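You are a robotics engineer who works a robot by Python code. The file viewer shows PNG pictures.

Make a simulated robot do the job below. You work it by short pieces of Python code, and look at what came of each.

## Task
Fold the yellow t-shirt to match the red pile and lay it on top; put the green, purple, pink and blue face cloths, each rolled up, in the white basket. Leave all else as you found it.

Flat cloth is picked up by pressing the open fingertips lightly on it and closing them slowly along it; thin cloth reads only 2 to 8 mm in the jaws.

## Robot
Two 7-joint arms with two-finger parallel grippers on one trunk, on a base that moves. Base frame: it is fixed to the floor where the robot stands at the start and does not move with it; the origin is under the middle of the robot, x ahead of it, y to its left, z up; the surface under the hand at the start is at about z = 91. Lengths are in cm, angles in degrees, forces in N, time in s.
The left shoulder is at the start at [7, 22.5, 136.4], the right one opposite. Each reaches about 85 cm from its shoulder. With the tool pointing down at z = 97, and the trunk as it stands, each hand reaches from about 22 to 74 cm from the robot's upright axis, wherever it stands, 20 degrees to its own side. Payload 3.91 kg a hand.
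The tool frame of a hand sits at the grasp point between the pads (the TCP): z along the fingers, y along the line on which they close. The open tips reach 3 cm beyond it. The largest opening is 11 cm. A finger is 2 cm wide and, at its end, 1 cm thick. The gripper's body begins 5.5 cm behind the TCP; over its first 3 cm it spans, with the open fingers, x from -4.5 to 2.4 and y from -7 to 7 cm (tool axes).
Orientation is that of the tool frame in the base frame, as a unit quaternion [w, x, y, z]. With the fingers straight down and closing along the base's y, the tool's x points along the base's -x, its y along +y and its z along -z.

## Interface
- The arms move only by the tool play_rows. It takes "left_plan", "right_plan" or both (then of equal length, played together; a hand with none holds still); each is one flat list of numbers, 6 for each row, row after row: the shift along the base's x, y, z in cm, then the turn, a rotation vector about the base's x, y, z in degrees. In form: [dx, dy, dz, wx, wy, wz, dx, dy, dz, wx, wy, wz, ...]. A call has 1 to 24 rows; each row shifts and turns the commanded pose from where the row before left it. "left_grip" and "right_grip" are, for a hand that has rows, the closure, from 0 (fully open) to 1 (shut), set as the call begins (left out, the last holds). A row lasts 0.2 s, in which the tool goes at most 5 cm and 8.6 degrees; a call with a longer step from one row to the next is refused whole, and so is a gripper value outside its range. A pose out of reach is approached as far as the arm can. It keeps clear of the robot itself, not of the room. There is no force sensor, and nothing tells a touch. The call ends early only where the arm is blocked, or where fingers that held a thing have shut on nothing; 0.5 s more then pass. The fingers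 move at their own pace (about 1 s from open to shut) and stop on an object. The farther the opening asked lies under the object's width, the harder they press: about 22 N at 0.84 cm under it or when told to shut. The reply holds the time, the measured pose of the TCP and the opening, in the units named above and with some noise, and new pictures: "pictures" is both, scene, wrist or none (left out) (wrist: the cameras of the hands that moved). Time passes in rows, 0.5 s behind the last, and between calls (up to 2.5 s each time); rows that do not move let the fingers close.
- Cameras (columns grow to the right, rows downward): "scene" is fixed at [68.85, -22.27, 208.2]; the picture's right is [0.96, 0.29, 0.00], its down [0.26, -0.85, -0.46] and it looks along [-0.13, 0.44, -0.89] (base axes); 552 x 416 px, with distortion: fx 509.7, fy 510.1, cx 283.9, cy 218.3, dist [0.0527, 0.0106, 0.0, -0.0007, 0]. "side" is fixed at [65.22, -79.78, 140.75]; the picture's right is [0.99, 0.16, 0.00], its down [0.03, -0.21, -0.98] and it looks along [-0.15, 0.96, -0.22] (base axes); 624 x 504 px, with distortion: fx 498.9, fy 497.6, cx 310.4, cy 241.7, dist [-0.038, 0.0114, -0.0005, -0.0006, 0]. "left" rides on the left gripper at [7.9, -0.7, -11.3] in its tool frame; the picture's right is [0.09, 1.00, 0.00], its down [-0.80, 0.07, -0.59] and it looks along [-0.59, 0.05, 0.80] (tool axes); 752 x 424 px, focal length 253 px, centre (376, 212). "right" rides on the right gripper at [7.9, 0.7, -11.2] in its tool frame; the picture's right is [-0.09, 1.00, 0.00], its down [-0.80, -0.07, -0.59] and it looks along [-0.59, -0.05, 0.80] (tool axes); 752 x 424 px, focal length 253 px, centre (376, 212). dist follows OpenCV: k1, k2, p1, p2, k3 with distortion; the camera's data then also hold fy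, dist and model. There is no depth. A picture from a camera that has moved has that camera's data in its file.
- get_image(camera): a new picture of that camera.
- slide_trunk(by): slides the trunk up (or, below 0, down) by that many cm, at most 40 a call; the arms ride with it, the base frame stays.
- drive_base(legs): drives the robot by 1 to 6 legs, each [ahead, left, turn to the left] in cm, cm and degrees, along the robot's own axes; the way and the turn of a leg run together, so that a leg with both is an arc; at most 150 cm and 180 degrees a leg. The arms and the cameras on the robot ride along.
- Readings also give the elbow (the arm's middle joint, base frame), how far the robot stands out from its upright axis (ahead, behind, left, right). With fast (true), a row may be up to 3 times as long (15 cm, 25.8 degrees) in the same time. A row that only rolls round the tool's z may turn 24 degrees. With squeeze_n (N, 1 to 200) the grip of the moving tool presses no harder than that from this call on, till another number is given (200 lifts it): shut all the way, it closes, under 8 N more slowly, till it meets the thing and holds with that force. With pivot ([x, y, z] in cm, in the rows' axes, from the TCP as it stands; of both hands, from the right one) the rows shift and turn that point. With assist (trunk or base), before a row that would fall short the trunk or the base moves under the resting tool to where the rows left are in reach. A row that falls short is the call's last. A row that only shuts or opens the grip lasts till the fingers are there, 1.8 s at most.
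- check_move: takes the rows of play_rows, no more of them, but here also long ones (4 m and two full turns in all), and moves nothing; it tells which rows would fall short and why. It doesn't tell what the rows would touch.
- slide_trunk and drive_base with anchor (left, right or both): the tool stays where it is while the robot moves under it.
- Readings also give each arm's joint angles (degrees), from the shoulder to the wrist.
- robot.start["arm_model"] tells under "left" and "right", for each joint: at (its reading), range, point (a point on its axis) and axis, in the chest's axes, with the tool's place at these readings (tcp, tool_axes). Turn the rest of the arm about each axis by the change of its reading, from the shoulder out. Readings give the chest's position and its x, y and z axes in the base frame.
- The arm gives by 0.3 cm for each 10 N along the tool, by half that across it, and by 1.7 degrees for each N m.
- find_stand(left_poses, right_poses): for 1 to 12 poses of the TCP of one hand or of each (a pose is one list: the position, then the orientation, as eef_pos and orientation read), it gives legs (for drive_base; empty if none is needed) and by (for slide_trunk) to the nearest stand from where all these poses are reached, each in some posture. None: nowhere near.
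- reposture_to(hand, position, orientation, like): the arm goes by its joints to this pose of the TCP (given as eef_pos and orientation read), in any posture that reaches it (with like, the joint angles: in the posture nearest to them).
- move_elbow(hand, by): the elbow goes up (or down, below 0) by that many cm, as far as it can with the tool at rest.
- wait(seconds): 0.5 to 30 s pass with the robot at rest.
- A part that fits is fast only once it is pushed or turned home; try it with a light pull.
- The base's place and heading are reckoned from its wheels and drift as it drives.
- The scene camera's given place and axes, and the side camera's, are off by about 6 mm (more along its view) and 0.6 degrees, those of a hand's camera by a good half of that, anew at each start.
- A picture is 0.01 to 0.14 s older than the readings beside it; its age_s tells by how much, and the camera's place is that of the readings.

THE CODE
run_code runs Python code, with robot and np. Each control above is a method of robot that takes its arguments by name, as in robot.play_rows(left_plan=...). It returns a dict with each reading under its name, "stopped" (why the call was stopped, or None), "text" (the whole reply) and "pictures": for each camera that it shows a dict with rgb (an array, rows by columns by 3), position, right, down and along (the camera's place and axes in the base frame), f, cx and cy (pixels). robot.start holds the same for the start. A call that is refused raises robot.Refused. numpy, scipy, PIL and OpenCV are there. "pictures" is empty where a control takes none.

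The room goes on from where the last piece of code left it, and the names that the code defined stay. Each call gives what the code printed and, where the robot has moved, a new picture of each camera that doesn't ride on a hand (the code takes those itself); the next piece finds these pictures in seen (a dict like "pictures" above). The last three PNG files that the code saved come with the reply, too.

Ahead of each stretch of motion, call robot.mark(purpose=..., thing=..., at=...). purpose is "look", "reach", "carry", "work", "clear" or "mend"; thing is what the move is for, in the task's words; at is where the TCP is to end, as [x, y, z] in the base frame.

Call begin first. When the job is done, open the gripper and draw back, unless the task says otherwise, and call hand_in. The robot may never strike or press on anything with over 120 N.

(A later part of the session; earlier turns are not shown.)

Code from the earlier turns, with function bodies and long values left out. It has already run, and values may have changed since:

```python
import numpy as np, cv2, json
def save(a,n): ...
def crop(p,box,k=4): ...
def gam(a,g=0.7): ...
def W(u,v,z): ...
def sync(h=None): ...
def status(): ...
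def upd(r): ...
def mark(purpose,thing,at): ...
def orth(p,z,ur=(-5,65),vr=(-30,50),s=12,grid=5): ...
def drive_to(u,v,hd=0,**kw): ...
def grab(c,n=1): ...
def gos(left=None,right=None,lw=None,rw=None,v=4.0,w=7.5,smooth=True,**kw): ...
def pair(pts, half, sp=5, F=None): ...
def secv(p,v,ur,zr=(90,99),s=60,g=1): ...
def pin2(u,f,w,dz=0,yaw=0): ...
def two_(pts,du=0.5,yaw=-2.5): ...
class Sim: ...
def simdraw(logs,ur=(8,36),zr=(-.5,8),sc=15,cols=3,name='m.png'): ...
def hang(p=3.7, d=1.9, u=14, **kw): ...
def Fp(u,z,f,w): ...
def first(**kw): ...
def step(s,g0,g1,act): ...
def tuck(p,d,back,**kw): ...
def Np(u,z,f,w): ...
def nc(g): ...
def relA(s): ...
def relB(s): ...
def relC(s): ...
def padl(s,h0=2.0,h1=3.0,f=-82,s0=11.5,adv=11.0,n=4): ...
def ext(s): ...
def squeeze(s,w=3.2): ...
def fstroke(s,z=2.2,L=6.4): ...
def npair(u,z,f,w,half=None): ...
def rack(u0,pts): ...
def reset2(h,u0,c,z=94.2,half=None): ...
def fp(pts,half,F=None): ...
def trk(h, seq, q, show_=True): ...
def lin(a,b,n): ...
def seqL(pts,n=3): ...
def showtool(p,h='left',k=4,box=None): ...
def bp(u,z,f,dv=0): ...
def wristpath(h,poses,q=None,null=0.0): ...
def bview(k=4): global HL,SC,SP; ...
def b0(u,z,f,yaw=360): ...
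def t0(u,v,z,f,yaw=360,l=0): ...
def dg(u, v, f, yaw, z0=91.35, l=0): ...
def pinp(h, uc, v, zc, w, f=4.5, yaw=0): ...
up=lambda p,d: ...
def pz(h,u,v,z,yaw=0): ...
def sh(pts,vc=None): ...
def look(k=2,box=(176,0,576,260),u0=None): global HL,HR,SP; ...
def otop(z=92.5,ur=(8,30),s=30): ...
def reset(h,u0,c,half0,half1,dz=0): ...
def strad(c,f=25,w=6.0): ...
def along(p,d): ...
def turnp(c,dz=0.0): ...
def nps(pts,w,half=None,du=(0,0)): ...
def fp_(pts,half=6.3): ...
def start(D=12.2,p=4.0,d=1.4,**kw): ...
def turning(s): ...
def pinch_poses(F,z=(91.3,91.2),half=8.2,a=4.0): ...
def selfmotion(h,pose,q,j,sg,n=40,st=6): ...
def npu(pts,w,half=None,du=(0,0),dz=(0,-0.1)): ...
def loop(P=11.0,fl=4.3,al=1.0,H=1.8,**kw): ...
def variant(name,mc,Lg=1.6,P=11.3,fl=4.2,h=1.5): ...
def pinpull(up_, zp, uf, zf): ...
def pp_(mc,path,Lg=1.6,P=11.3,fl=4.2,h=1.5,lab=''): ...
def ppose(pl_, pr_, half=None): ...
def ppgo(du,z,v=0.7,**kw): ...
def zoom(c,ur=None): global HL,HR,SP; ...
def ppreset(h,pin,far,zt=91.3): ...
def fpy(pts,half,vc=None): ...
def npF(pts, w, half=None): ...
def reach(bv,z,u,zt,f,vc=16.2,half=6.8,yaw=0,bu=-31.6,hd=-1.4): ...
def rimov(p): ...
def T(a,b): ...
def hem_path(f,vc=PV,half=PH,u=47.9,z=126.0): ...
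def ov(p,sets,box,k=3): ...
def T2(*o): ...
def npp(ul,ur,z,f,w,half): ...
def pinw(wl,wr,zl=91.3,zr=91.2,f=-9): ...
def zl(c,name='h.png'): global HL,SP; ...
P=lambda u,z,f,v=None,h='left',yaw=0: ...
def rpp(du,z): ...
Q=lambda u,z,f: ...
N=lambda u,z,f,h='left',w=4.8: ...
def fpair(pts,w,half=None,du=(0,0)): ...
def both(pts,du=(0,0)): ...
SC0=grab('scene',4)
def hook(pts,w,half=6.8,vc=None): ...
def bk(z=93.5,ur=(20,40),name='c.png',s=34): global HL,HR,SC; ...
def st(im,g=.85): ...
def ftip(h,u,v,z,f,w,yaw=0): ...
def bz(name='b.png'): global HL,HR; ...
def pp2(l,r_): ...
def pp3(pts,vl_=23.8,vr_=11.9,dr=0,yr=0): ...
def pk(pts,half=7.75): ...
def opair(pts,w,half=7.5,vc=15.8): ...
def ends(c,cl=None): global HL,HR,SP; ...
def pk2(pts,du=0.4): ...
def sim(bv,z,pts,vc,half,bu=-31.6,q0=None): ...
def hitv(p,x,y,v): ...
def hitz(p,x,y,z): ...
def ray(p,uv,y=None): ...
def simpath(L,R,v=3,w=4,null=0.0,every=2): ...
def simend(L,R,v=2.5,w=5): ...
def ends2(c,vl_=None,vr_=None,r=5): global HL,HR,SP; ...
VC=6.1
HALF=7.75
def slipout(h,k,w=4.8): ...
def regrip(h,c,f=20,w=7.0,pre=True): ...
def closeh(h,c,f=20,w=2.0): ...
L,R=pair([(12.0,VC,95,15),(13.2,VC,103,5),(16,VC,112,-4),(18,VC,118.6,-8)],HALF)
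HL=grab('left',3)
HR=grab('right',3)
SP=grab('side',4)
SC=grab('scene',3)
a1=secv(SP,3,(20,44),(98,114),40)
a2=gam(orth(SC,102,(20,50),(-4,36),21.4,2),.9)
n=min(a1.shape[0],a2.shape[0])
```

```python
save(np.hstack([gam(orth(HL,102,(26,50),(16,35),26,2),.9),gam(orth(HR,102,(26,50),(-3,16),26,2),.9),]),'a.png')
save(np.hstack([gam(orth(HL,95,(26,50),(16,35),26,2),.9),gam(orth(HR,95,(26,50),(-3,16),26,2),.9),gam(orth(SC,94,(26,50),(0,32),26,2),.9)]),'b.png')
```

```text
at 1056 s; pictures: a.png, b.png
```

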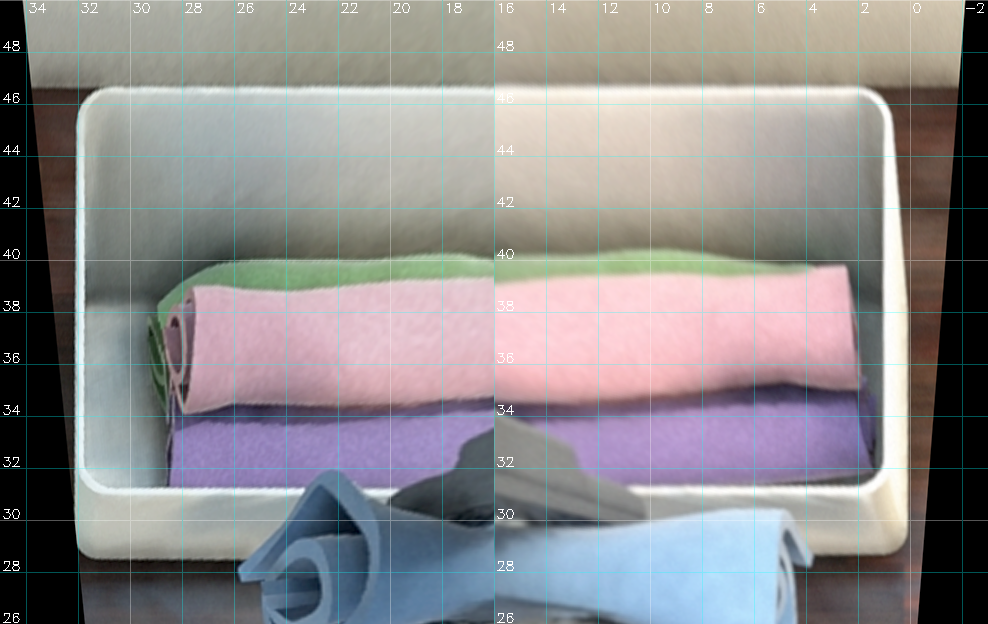

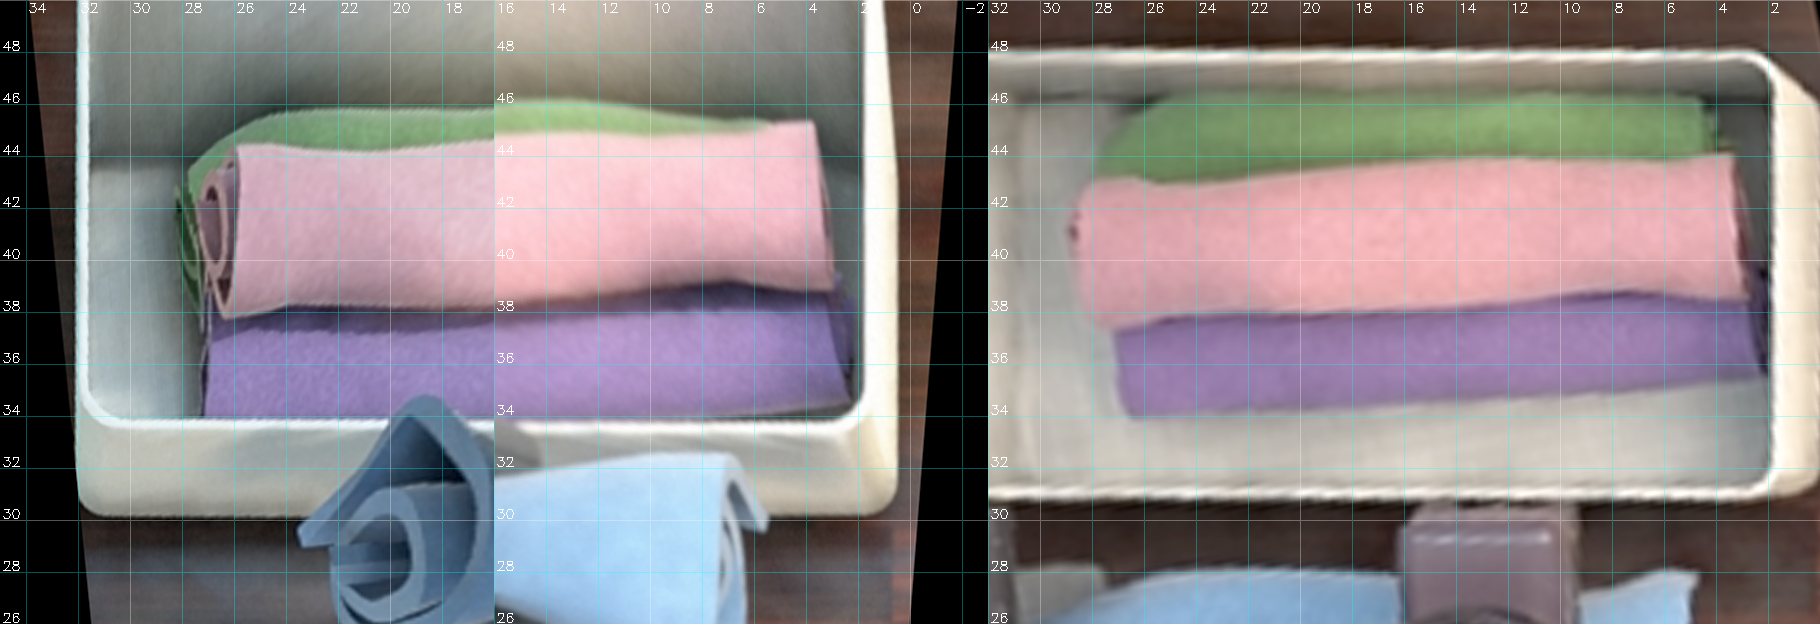

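```python
VC=16.1; HALF=7.78; vl=VC+HALF; vr=VC-HALF
L,R=both([(30.2,109,-4),(34.2,107.3,1),(34.55,104,1.5),(34.5,101.2,1.5),(33.95,99.6,3)])
print(simend(L,R,v=1.8,w=4))
gos(L,R,v=1.8,w=4); status()
def bpic():
    global HL,HR,SP,SC
    HL=grab('left',4); HR=grab('right',4); SP=grab('side',3); SC=grab('scene',3)
    save(np.hstack([st(crop(HL,(266,30,486,270),4)),st(crop(HR,(266,0,486,240),4))]),'h.png')
bpic()
```

```text
['l n11 q[101, -9, -143, 27, -70, 58, 41] minelb 130 minJ6 0', 'r n11 q[102, -10, -145, 29, -64, 61, 47] minelb 130 minJ6 0']
left tip uvz [34.22 23.77 99.47] w 2.23 err [ 0.25 -0.08 -0.13] 0.6 q [103.9, -5.9, -140.5, 34.1, -65.5, 55.4, 45.8] elb [37.1, 24.4, 131.6]
right tip uvz [34.04  8.48 99.49] w 2.12 err [ 0.07  0.17 -0.05] 0.2 q [104.0, -8.3, -142.7, 33.7, -63.4, 57.6, 49.4] elb [39.7, -10.6, 131.6]
t 1058.4 chest [3.15, 3.53, 125.97] base [2.39, 3.47, 4.4]
at 1059 s; pictures: scene, side, h.png
```

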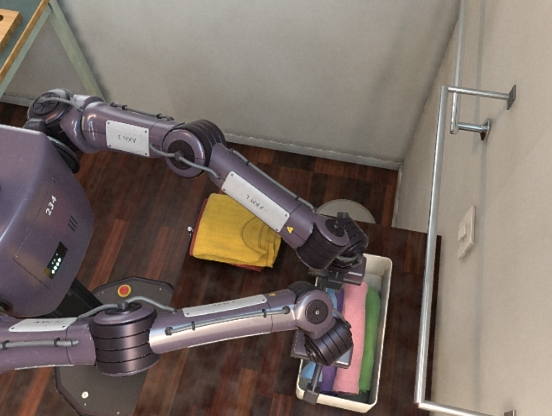

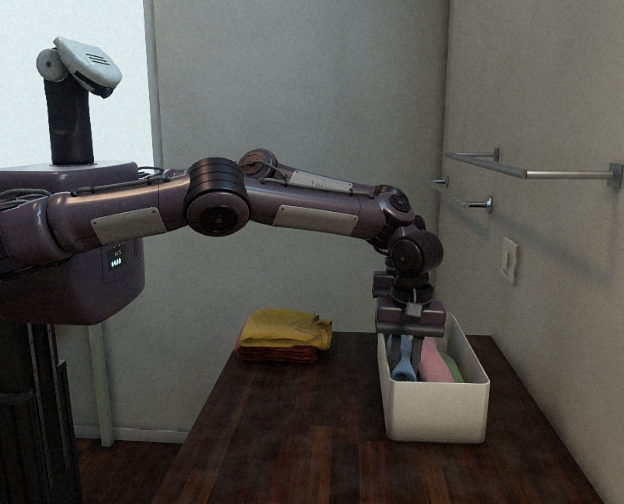

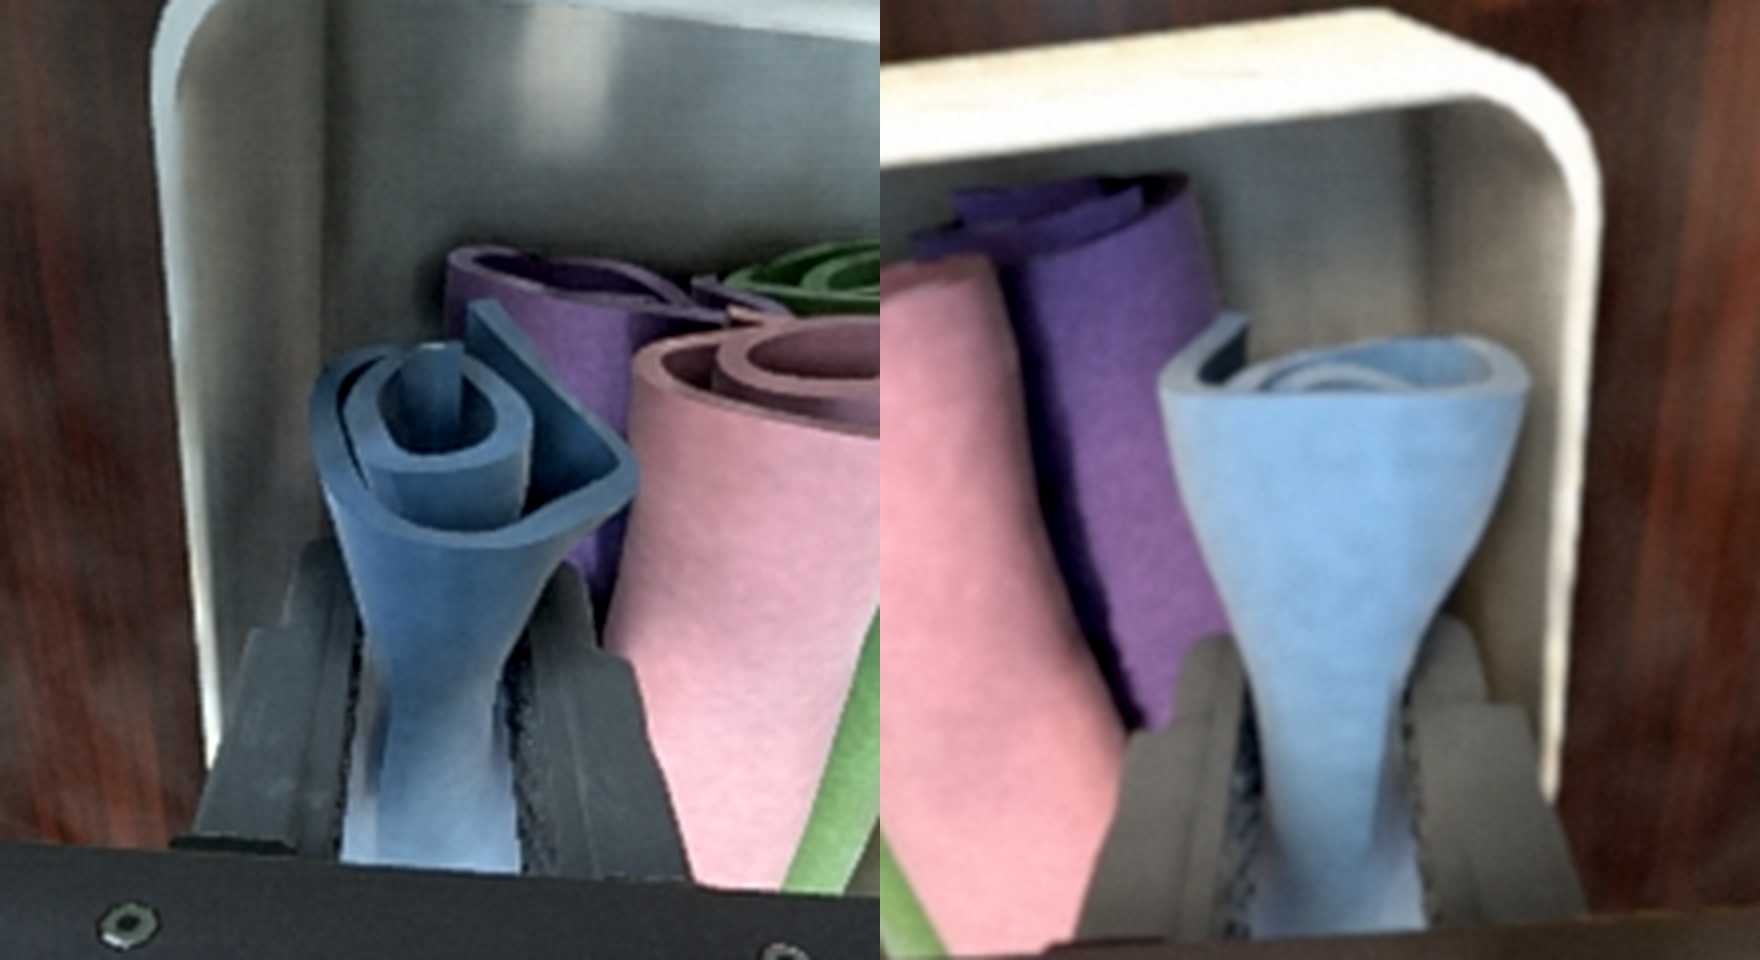

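```python
L,R=both([(33.95,98.2,2.5),(34.5,97.0,1)])
gos(L,R,v=0.6,w=3); status()
bpic()
```

```text
left tip uvz [34.73 23.79 96.91] w 2.23 err [ 0.24 -0.08 -0.09] 0.4 q [101.2, -5.1, -138.2, 34.2, -63.8, 50.1, 46.6] elb [37.3, 24.8, 130.3]
right tip uvz [34.41  8.47 96.9 ] w 2.12 err [-0.09  0.14 -0.05] 0.3 q [101.6, -6.3, -138.6, 35.1, -62.1, 50.9, 49.9] elb [40.1, -11.5, 130.5]
t 1061.3 chest [3.15, 3.51, 125.97] base [2.39, 3.47, 4.4]
at 1061 s; pictures: scene, side, h.png
```

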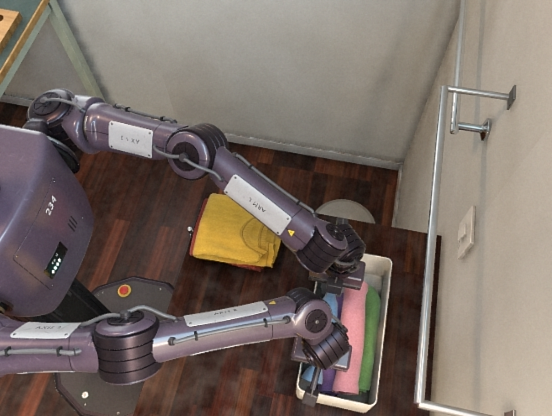

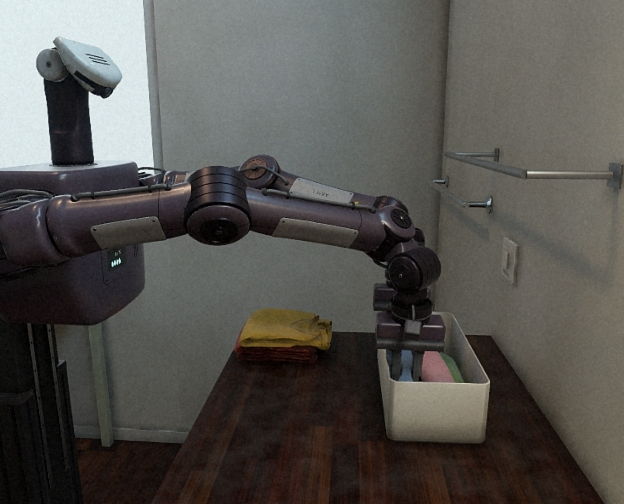

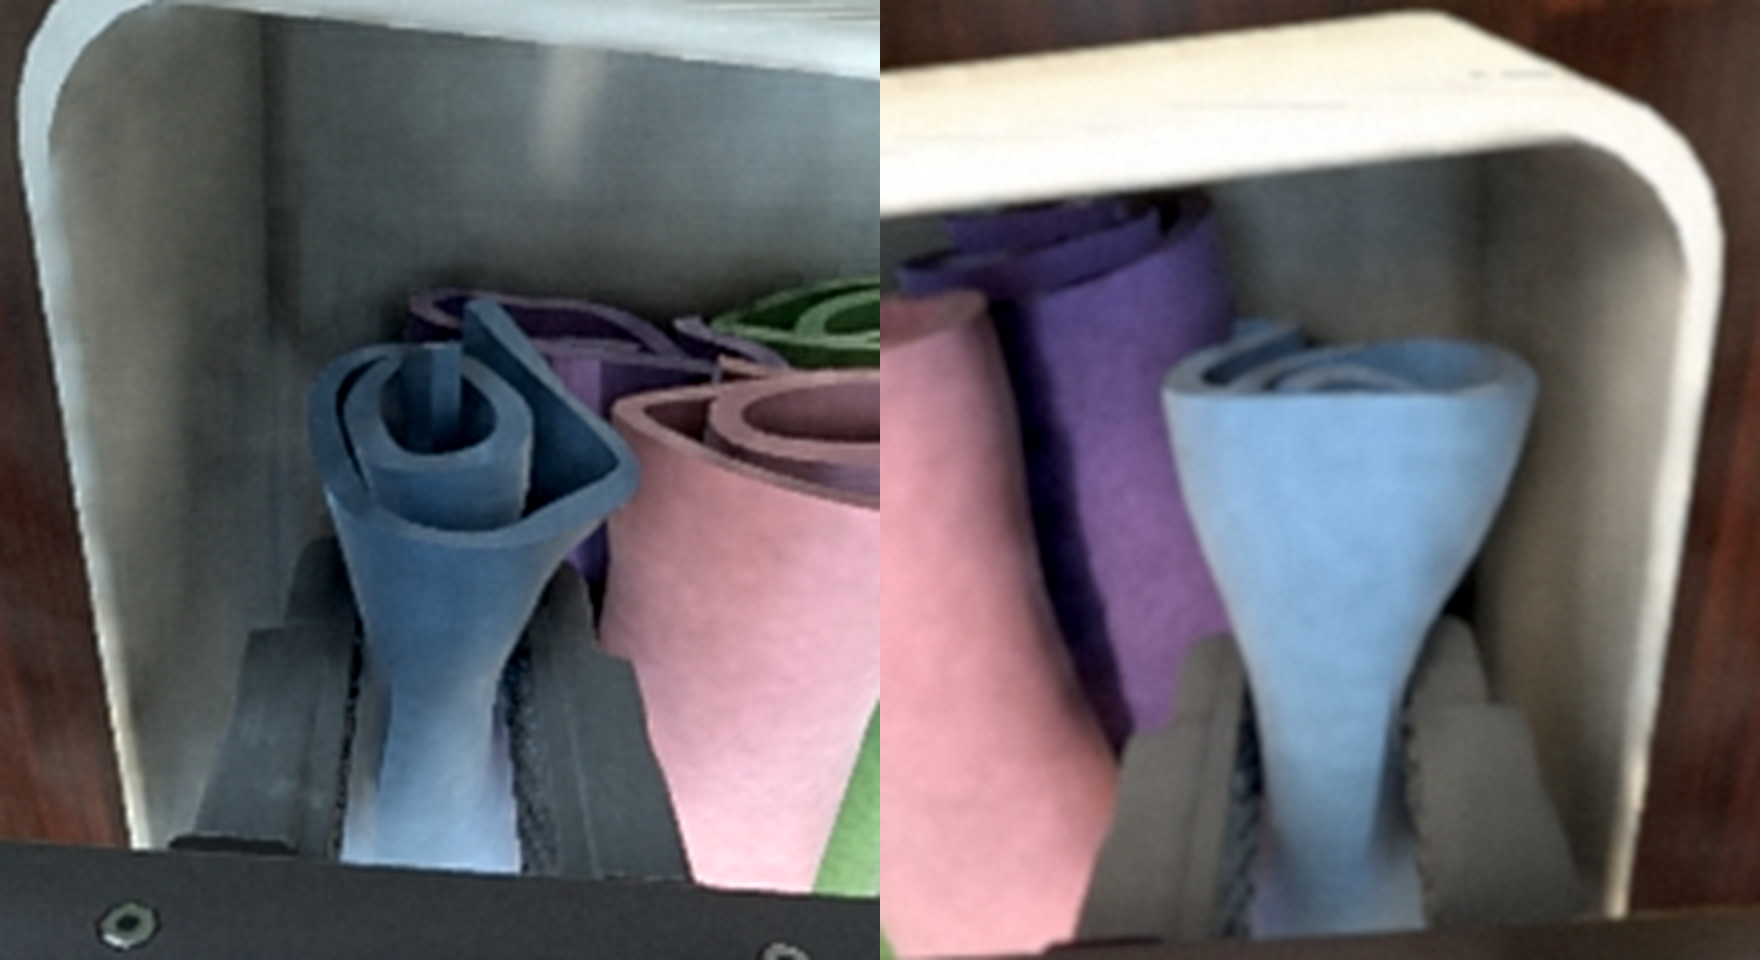

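```python
gos([P(34.65,95.75,0)],[Q(34.95,95.65,0)],v=0.4,w=3); status()
bpic()
```

```text
left tip uvz [34.86 23.84 95.69] w 2.23 err [ 0.23 -0.03 -0.06] 0.3 q [100.0, -4.1, -136.3, 34.9, -63.0, 47.1, 47.1] elb [37.4, 25.29, 129.7]
right tip uvz [34.92  8.44 95.65] w 2.12 err [-0.05  0.12  0.  ] 0.3 q [100.1, -6.0, -137.7, 34.8, -60.9, 48.0, 50.2] elb [40.2, -11.6, 129.8]
t 1062.8 chest [3.15, 3.53, 125.97] base [2.39, 3.47, 4.4]
at 1063 s; pictures: scene, side, h.png
```

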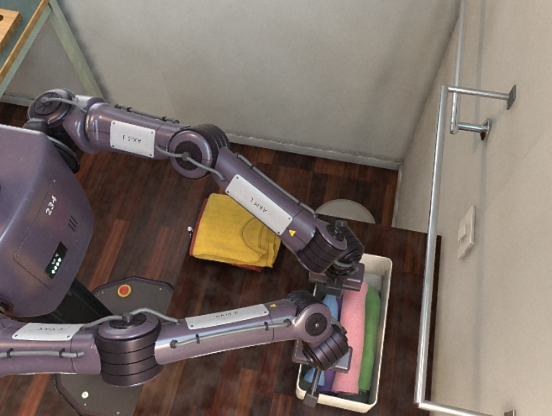

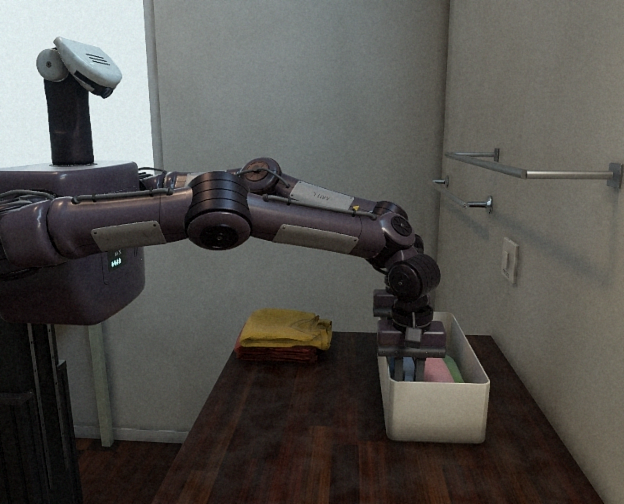

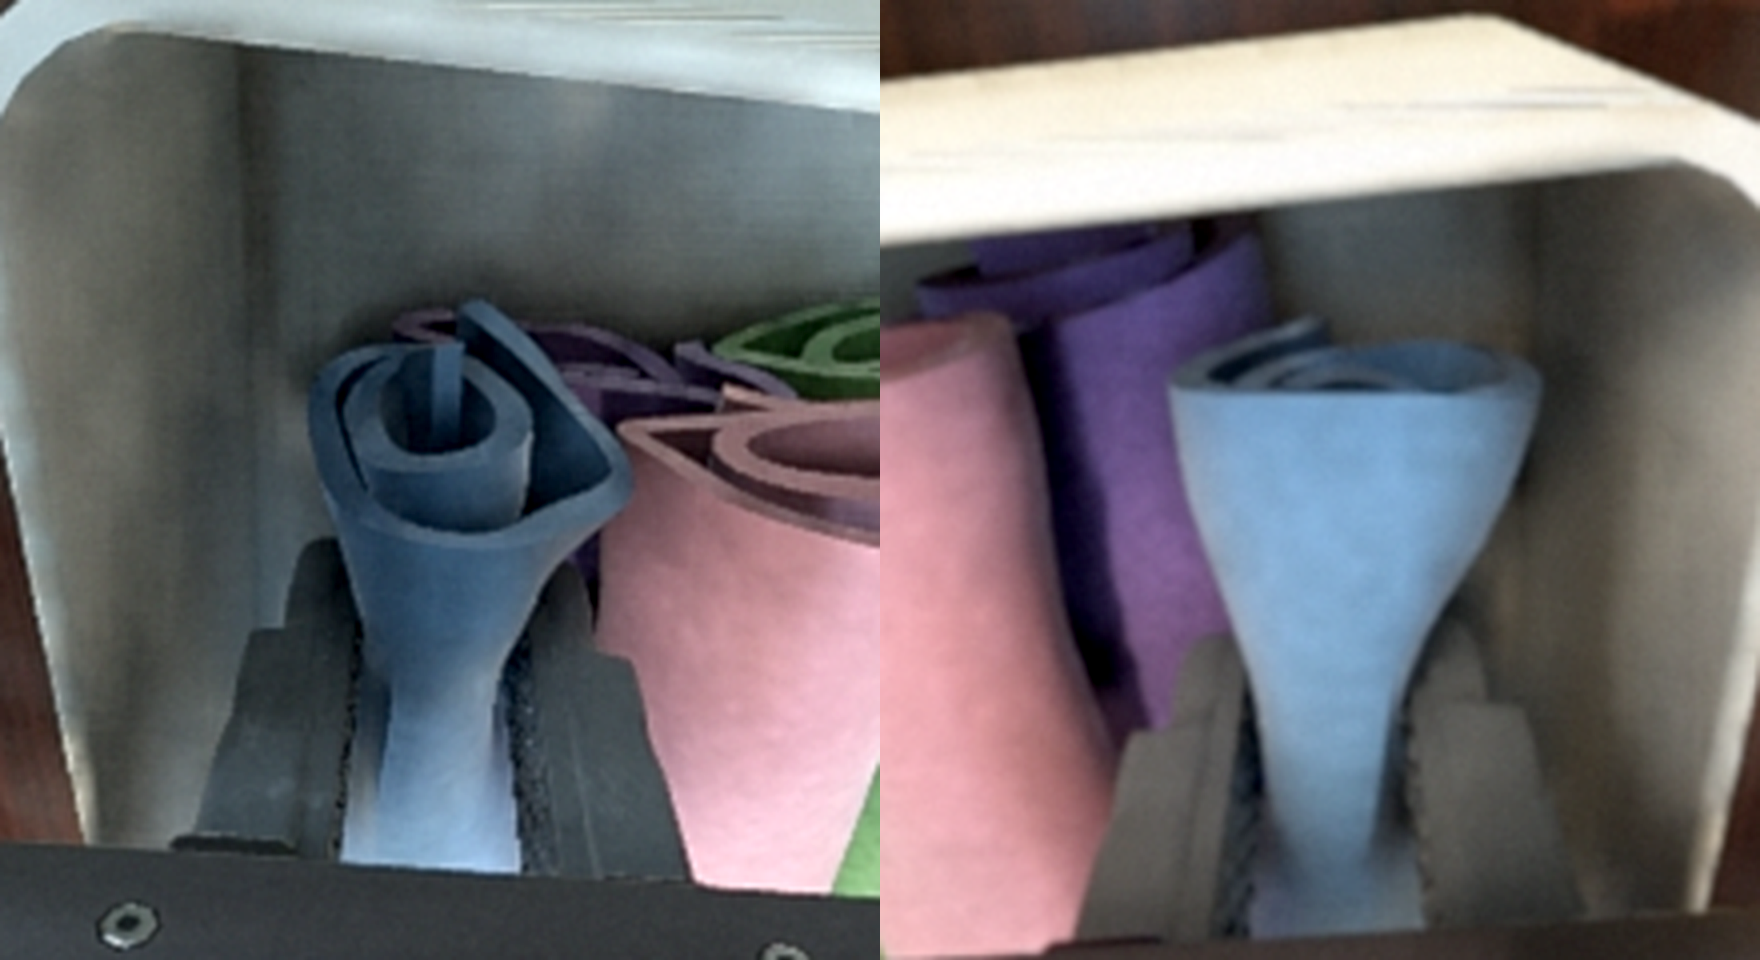

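```python
mark('clear','blue face cloth',W(35,16.1,108))
gos([P(34.6,95.8,0)],[Q(34.9,95.7,0)],lw=3.2,rw=3.2,v=0.05,w=3); status()
bpic()
```

```text
left tip uvz [34.82 23.84 95.68] w 3.26 err [ 0.21 -0.03 -0.12] 0.3 q [100.4, -3.2, -135.0, 36.4, -63.1, 45.2, 47.3] elb [37.4, 25.7, 130.0]
right tip uvz [34.83  8.46 95.6 ] w 3.22 err [-0.09  0.14 -0.1 ] 0.2 q [100.2, -5.9, -137.5, 35.1, -61.0, 47.8, 50.2] elb [40.21, -11.7, 129.8]
t 1068.5 chest [3.15, 3.53, 125.97] base [2.39, 3.47, 4.4]
at 1068 s; pictures: scene, side, h.png
```

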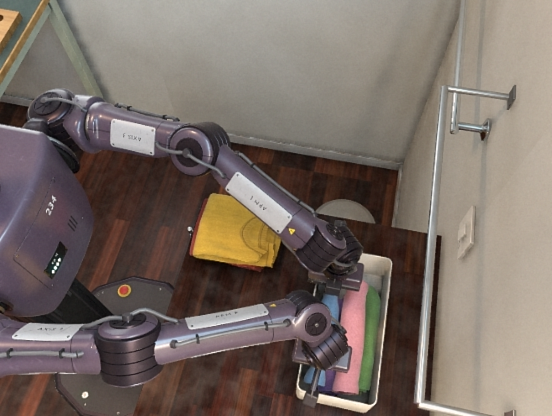

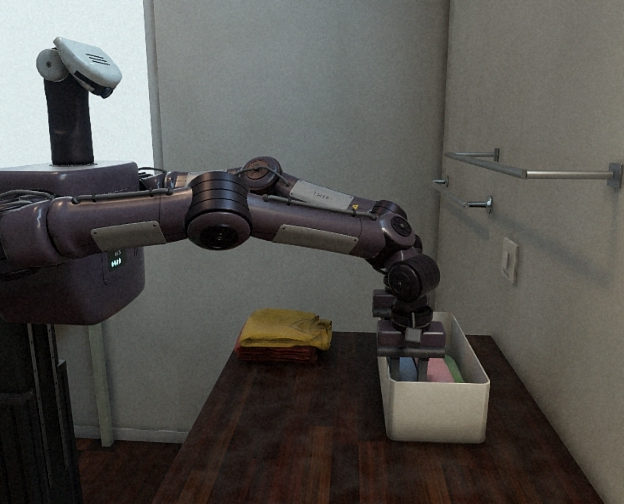

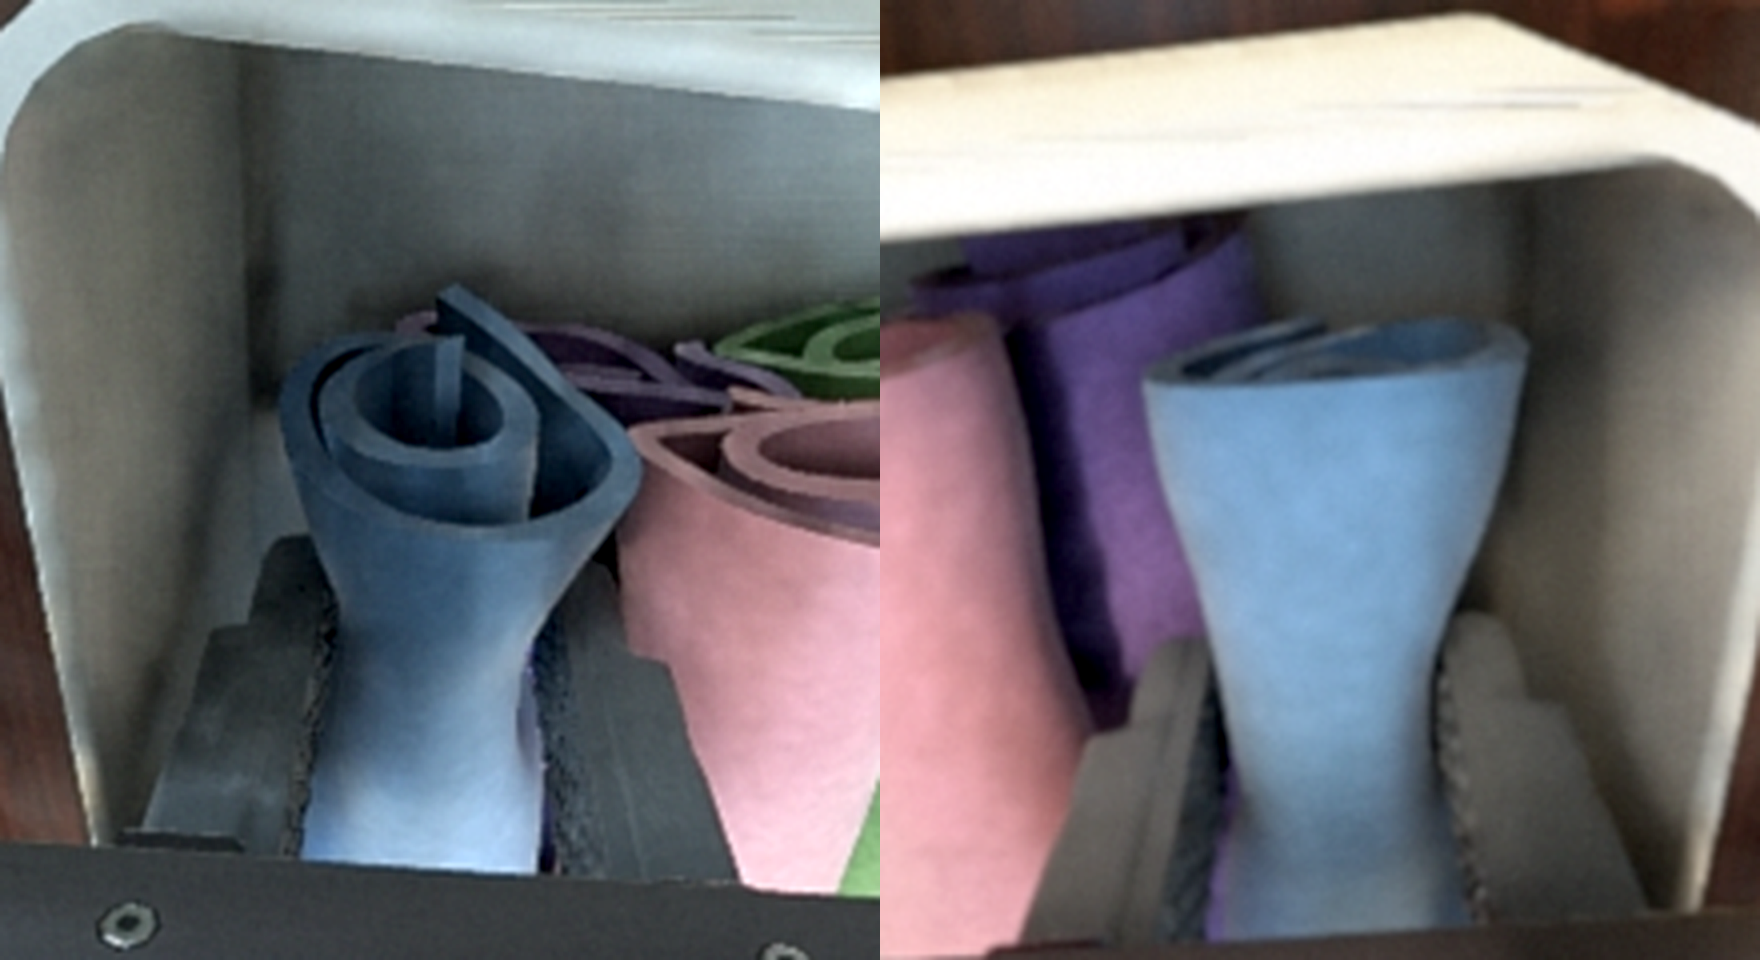

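```python
gos([P(34.7,96.1,0)],[Q(35.0,96.0,0)],lw=4.15,rw=4.15,v=0.15,w=3); status()
bpic()
```

```text
left tip uvz [34.89 23.85 95.95] w 4.16 err [ 0.19 -0.03 -0.15] 0.4 q [100.5, -3.6, -135.6, 35.8, -63.2, 46.1, 47.1] elb [37.4, 25.5, 130.0]
right tip uvz [34.95  8.45 95.97] w 4.12 err [-0.07  0.13 -0.03] 0.3 q [100.4, -6.3, -138.2, 34.4, -61.1, 48.8, 49.9] elb [40.2, -11.5, 129.9]
t 1070.2 chest [3.15, 3.53, 125.97] base [2.39, 3.47, 4.4]
at 1070 s; pictures: scene, side, h.png
```

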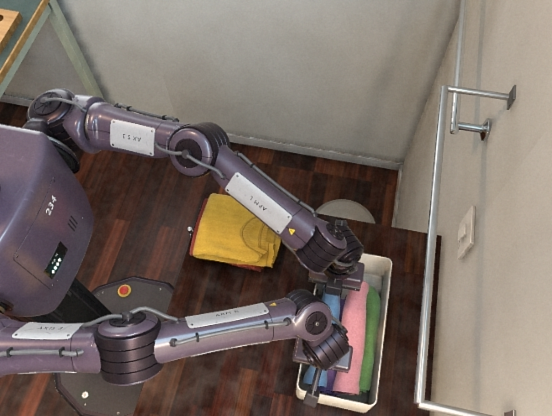

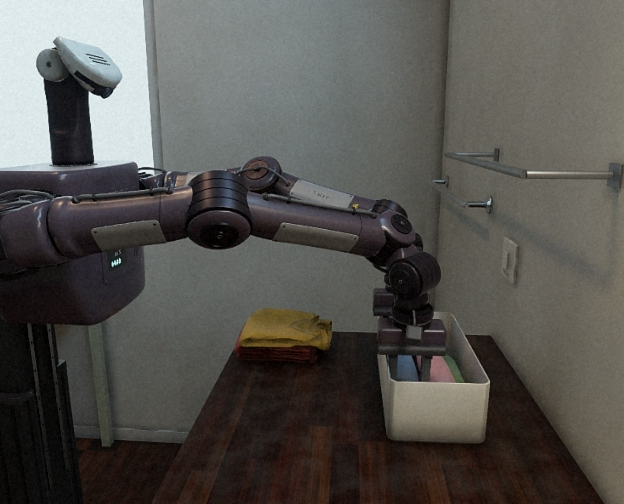

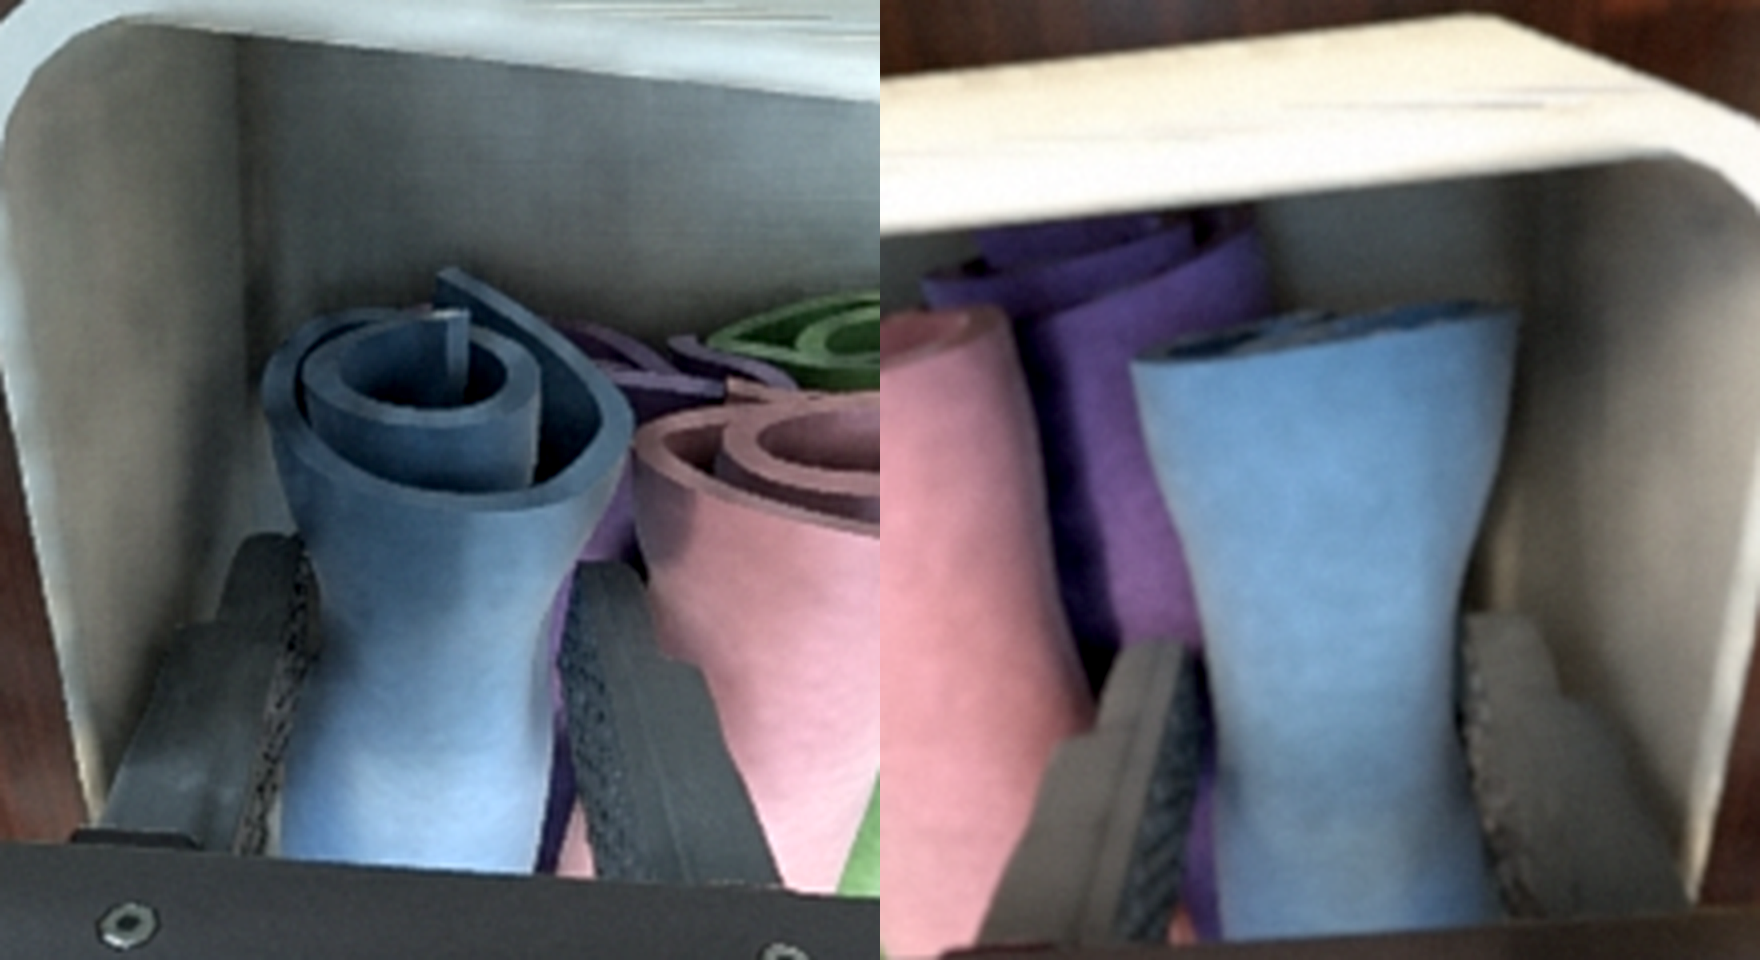

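```python
gos([P(34.8,97.6,0)],[Q(35.1,97.5,0)],lw=4.55,rw=4.55,v=0.35,w=3); status()
bpic()
```

```text
left tip uvz [35.07 23.83 97.5 ] w 4.55 err [ 0.27 -0.04 -0.1 ] 0.4 q [101.8, -4.4, -136.6, 35.0, -64.2, 48.3, 46.4] elb [37.3, 25.1, 130.7]
right tip uvz [35.1   8.48 97.46] w 4.52 err [-0.02  0.16 -0.04] 0.2 q [101.6, -7.0, -139.2, 33.6, -62.1, 50.9, 49.8] elb [40.0, -11.2, 130.5]
t 1071.7 chest [3.14, 3.52, 125.97] base [2.39, 3.47, 4.4]
at 1072 s; pictures: scene, side, h.png
```

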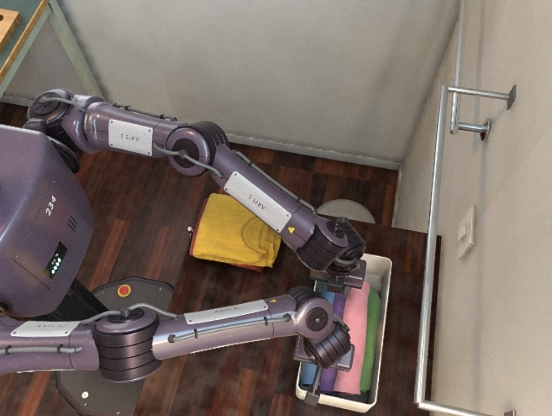

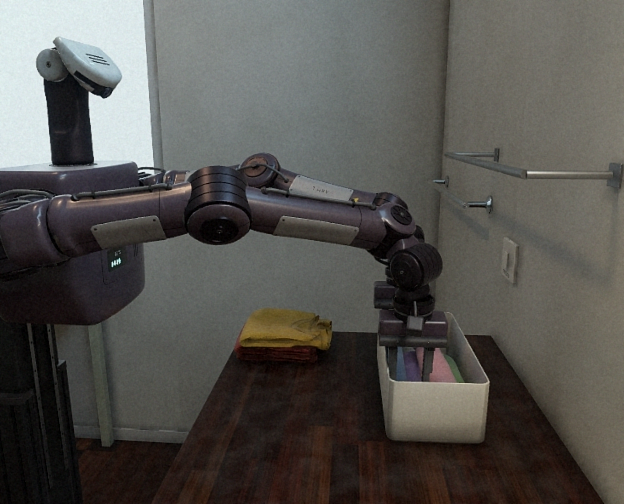

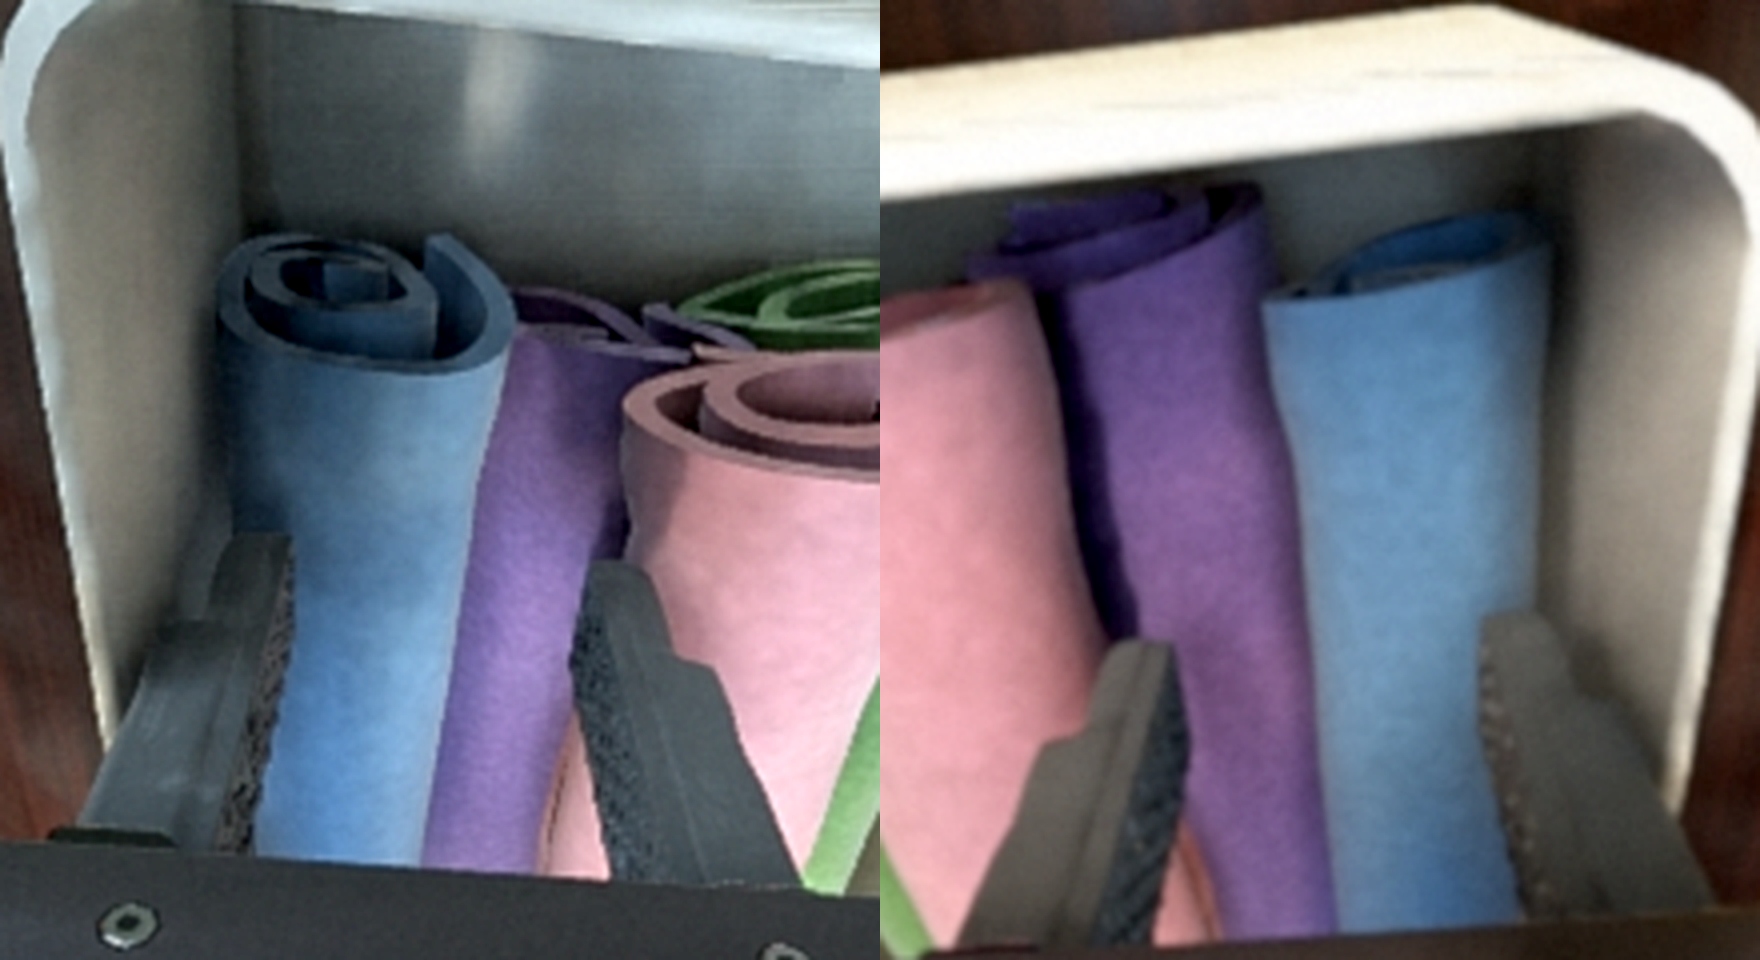

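```python
gos([P(34.6,99.6,0),P(34.2,103.6,-2),P(32.5,105.3,-7)],[Q(34.9,99.6,0),Q(34.3,103.6,-2),Q(32.5,105.3,-7)],lw=3.6,rw=3.6,v=1.5,w=4); status()
HL=grab('left',5); HR=grab('right',5); SP=grab('side',3); SC=grab('scene',3)
save(np.hstack([st(crop(HL,(300,30,530,250),4)),st(crop(HR,(230,10,460,230),4))]),'h.png')
save(np.hstack([gam(orth(SC0,102,(28,62),(-4,36),20,2),.9),gam(orth(SC,102,(28,62),(-4,36),20,2),.9)]),'a.png')
```

```text
left tip uvz [ 32.66  23.83 105.23] w 3.65 err [ 0.18 -0.04 -0.07] 0.2 q [114.1, 10.0, -121.6, 60.9, -68.3, 31.4, 52.8] elb [34.9, 32.1, 137.2]
right tip uvz [ 32.31   8.32 105.21] w 3.62 err [-0.19 -0.02 -0.09] 0.2 q [114.9, 8.6, -122.3, 62.2, -66.7, 31.6, 55.9] elb [38.9, -19.0, 137.6]
t 1074.3 chest [3.12, 3.52, 125.97] base [2.39, 3.47, 4.4]
at 1074 s; pictures: scene, side, h.png, a.png
```

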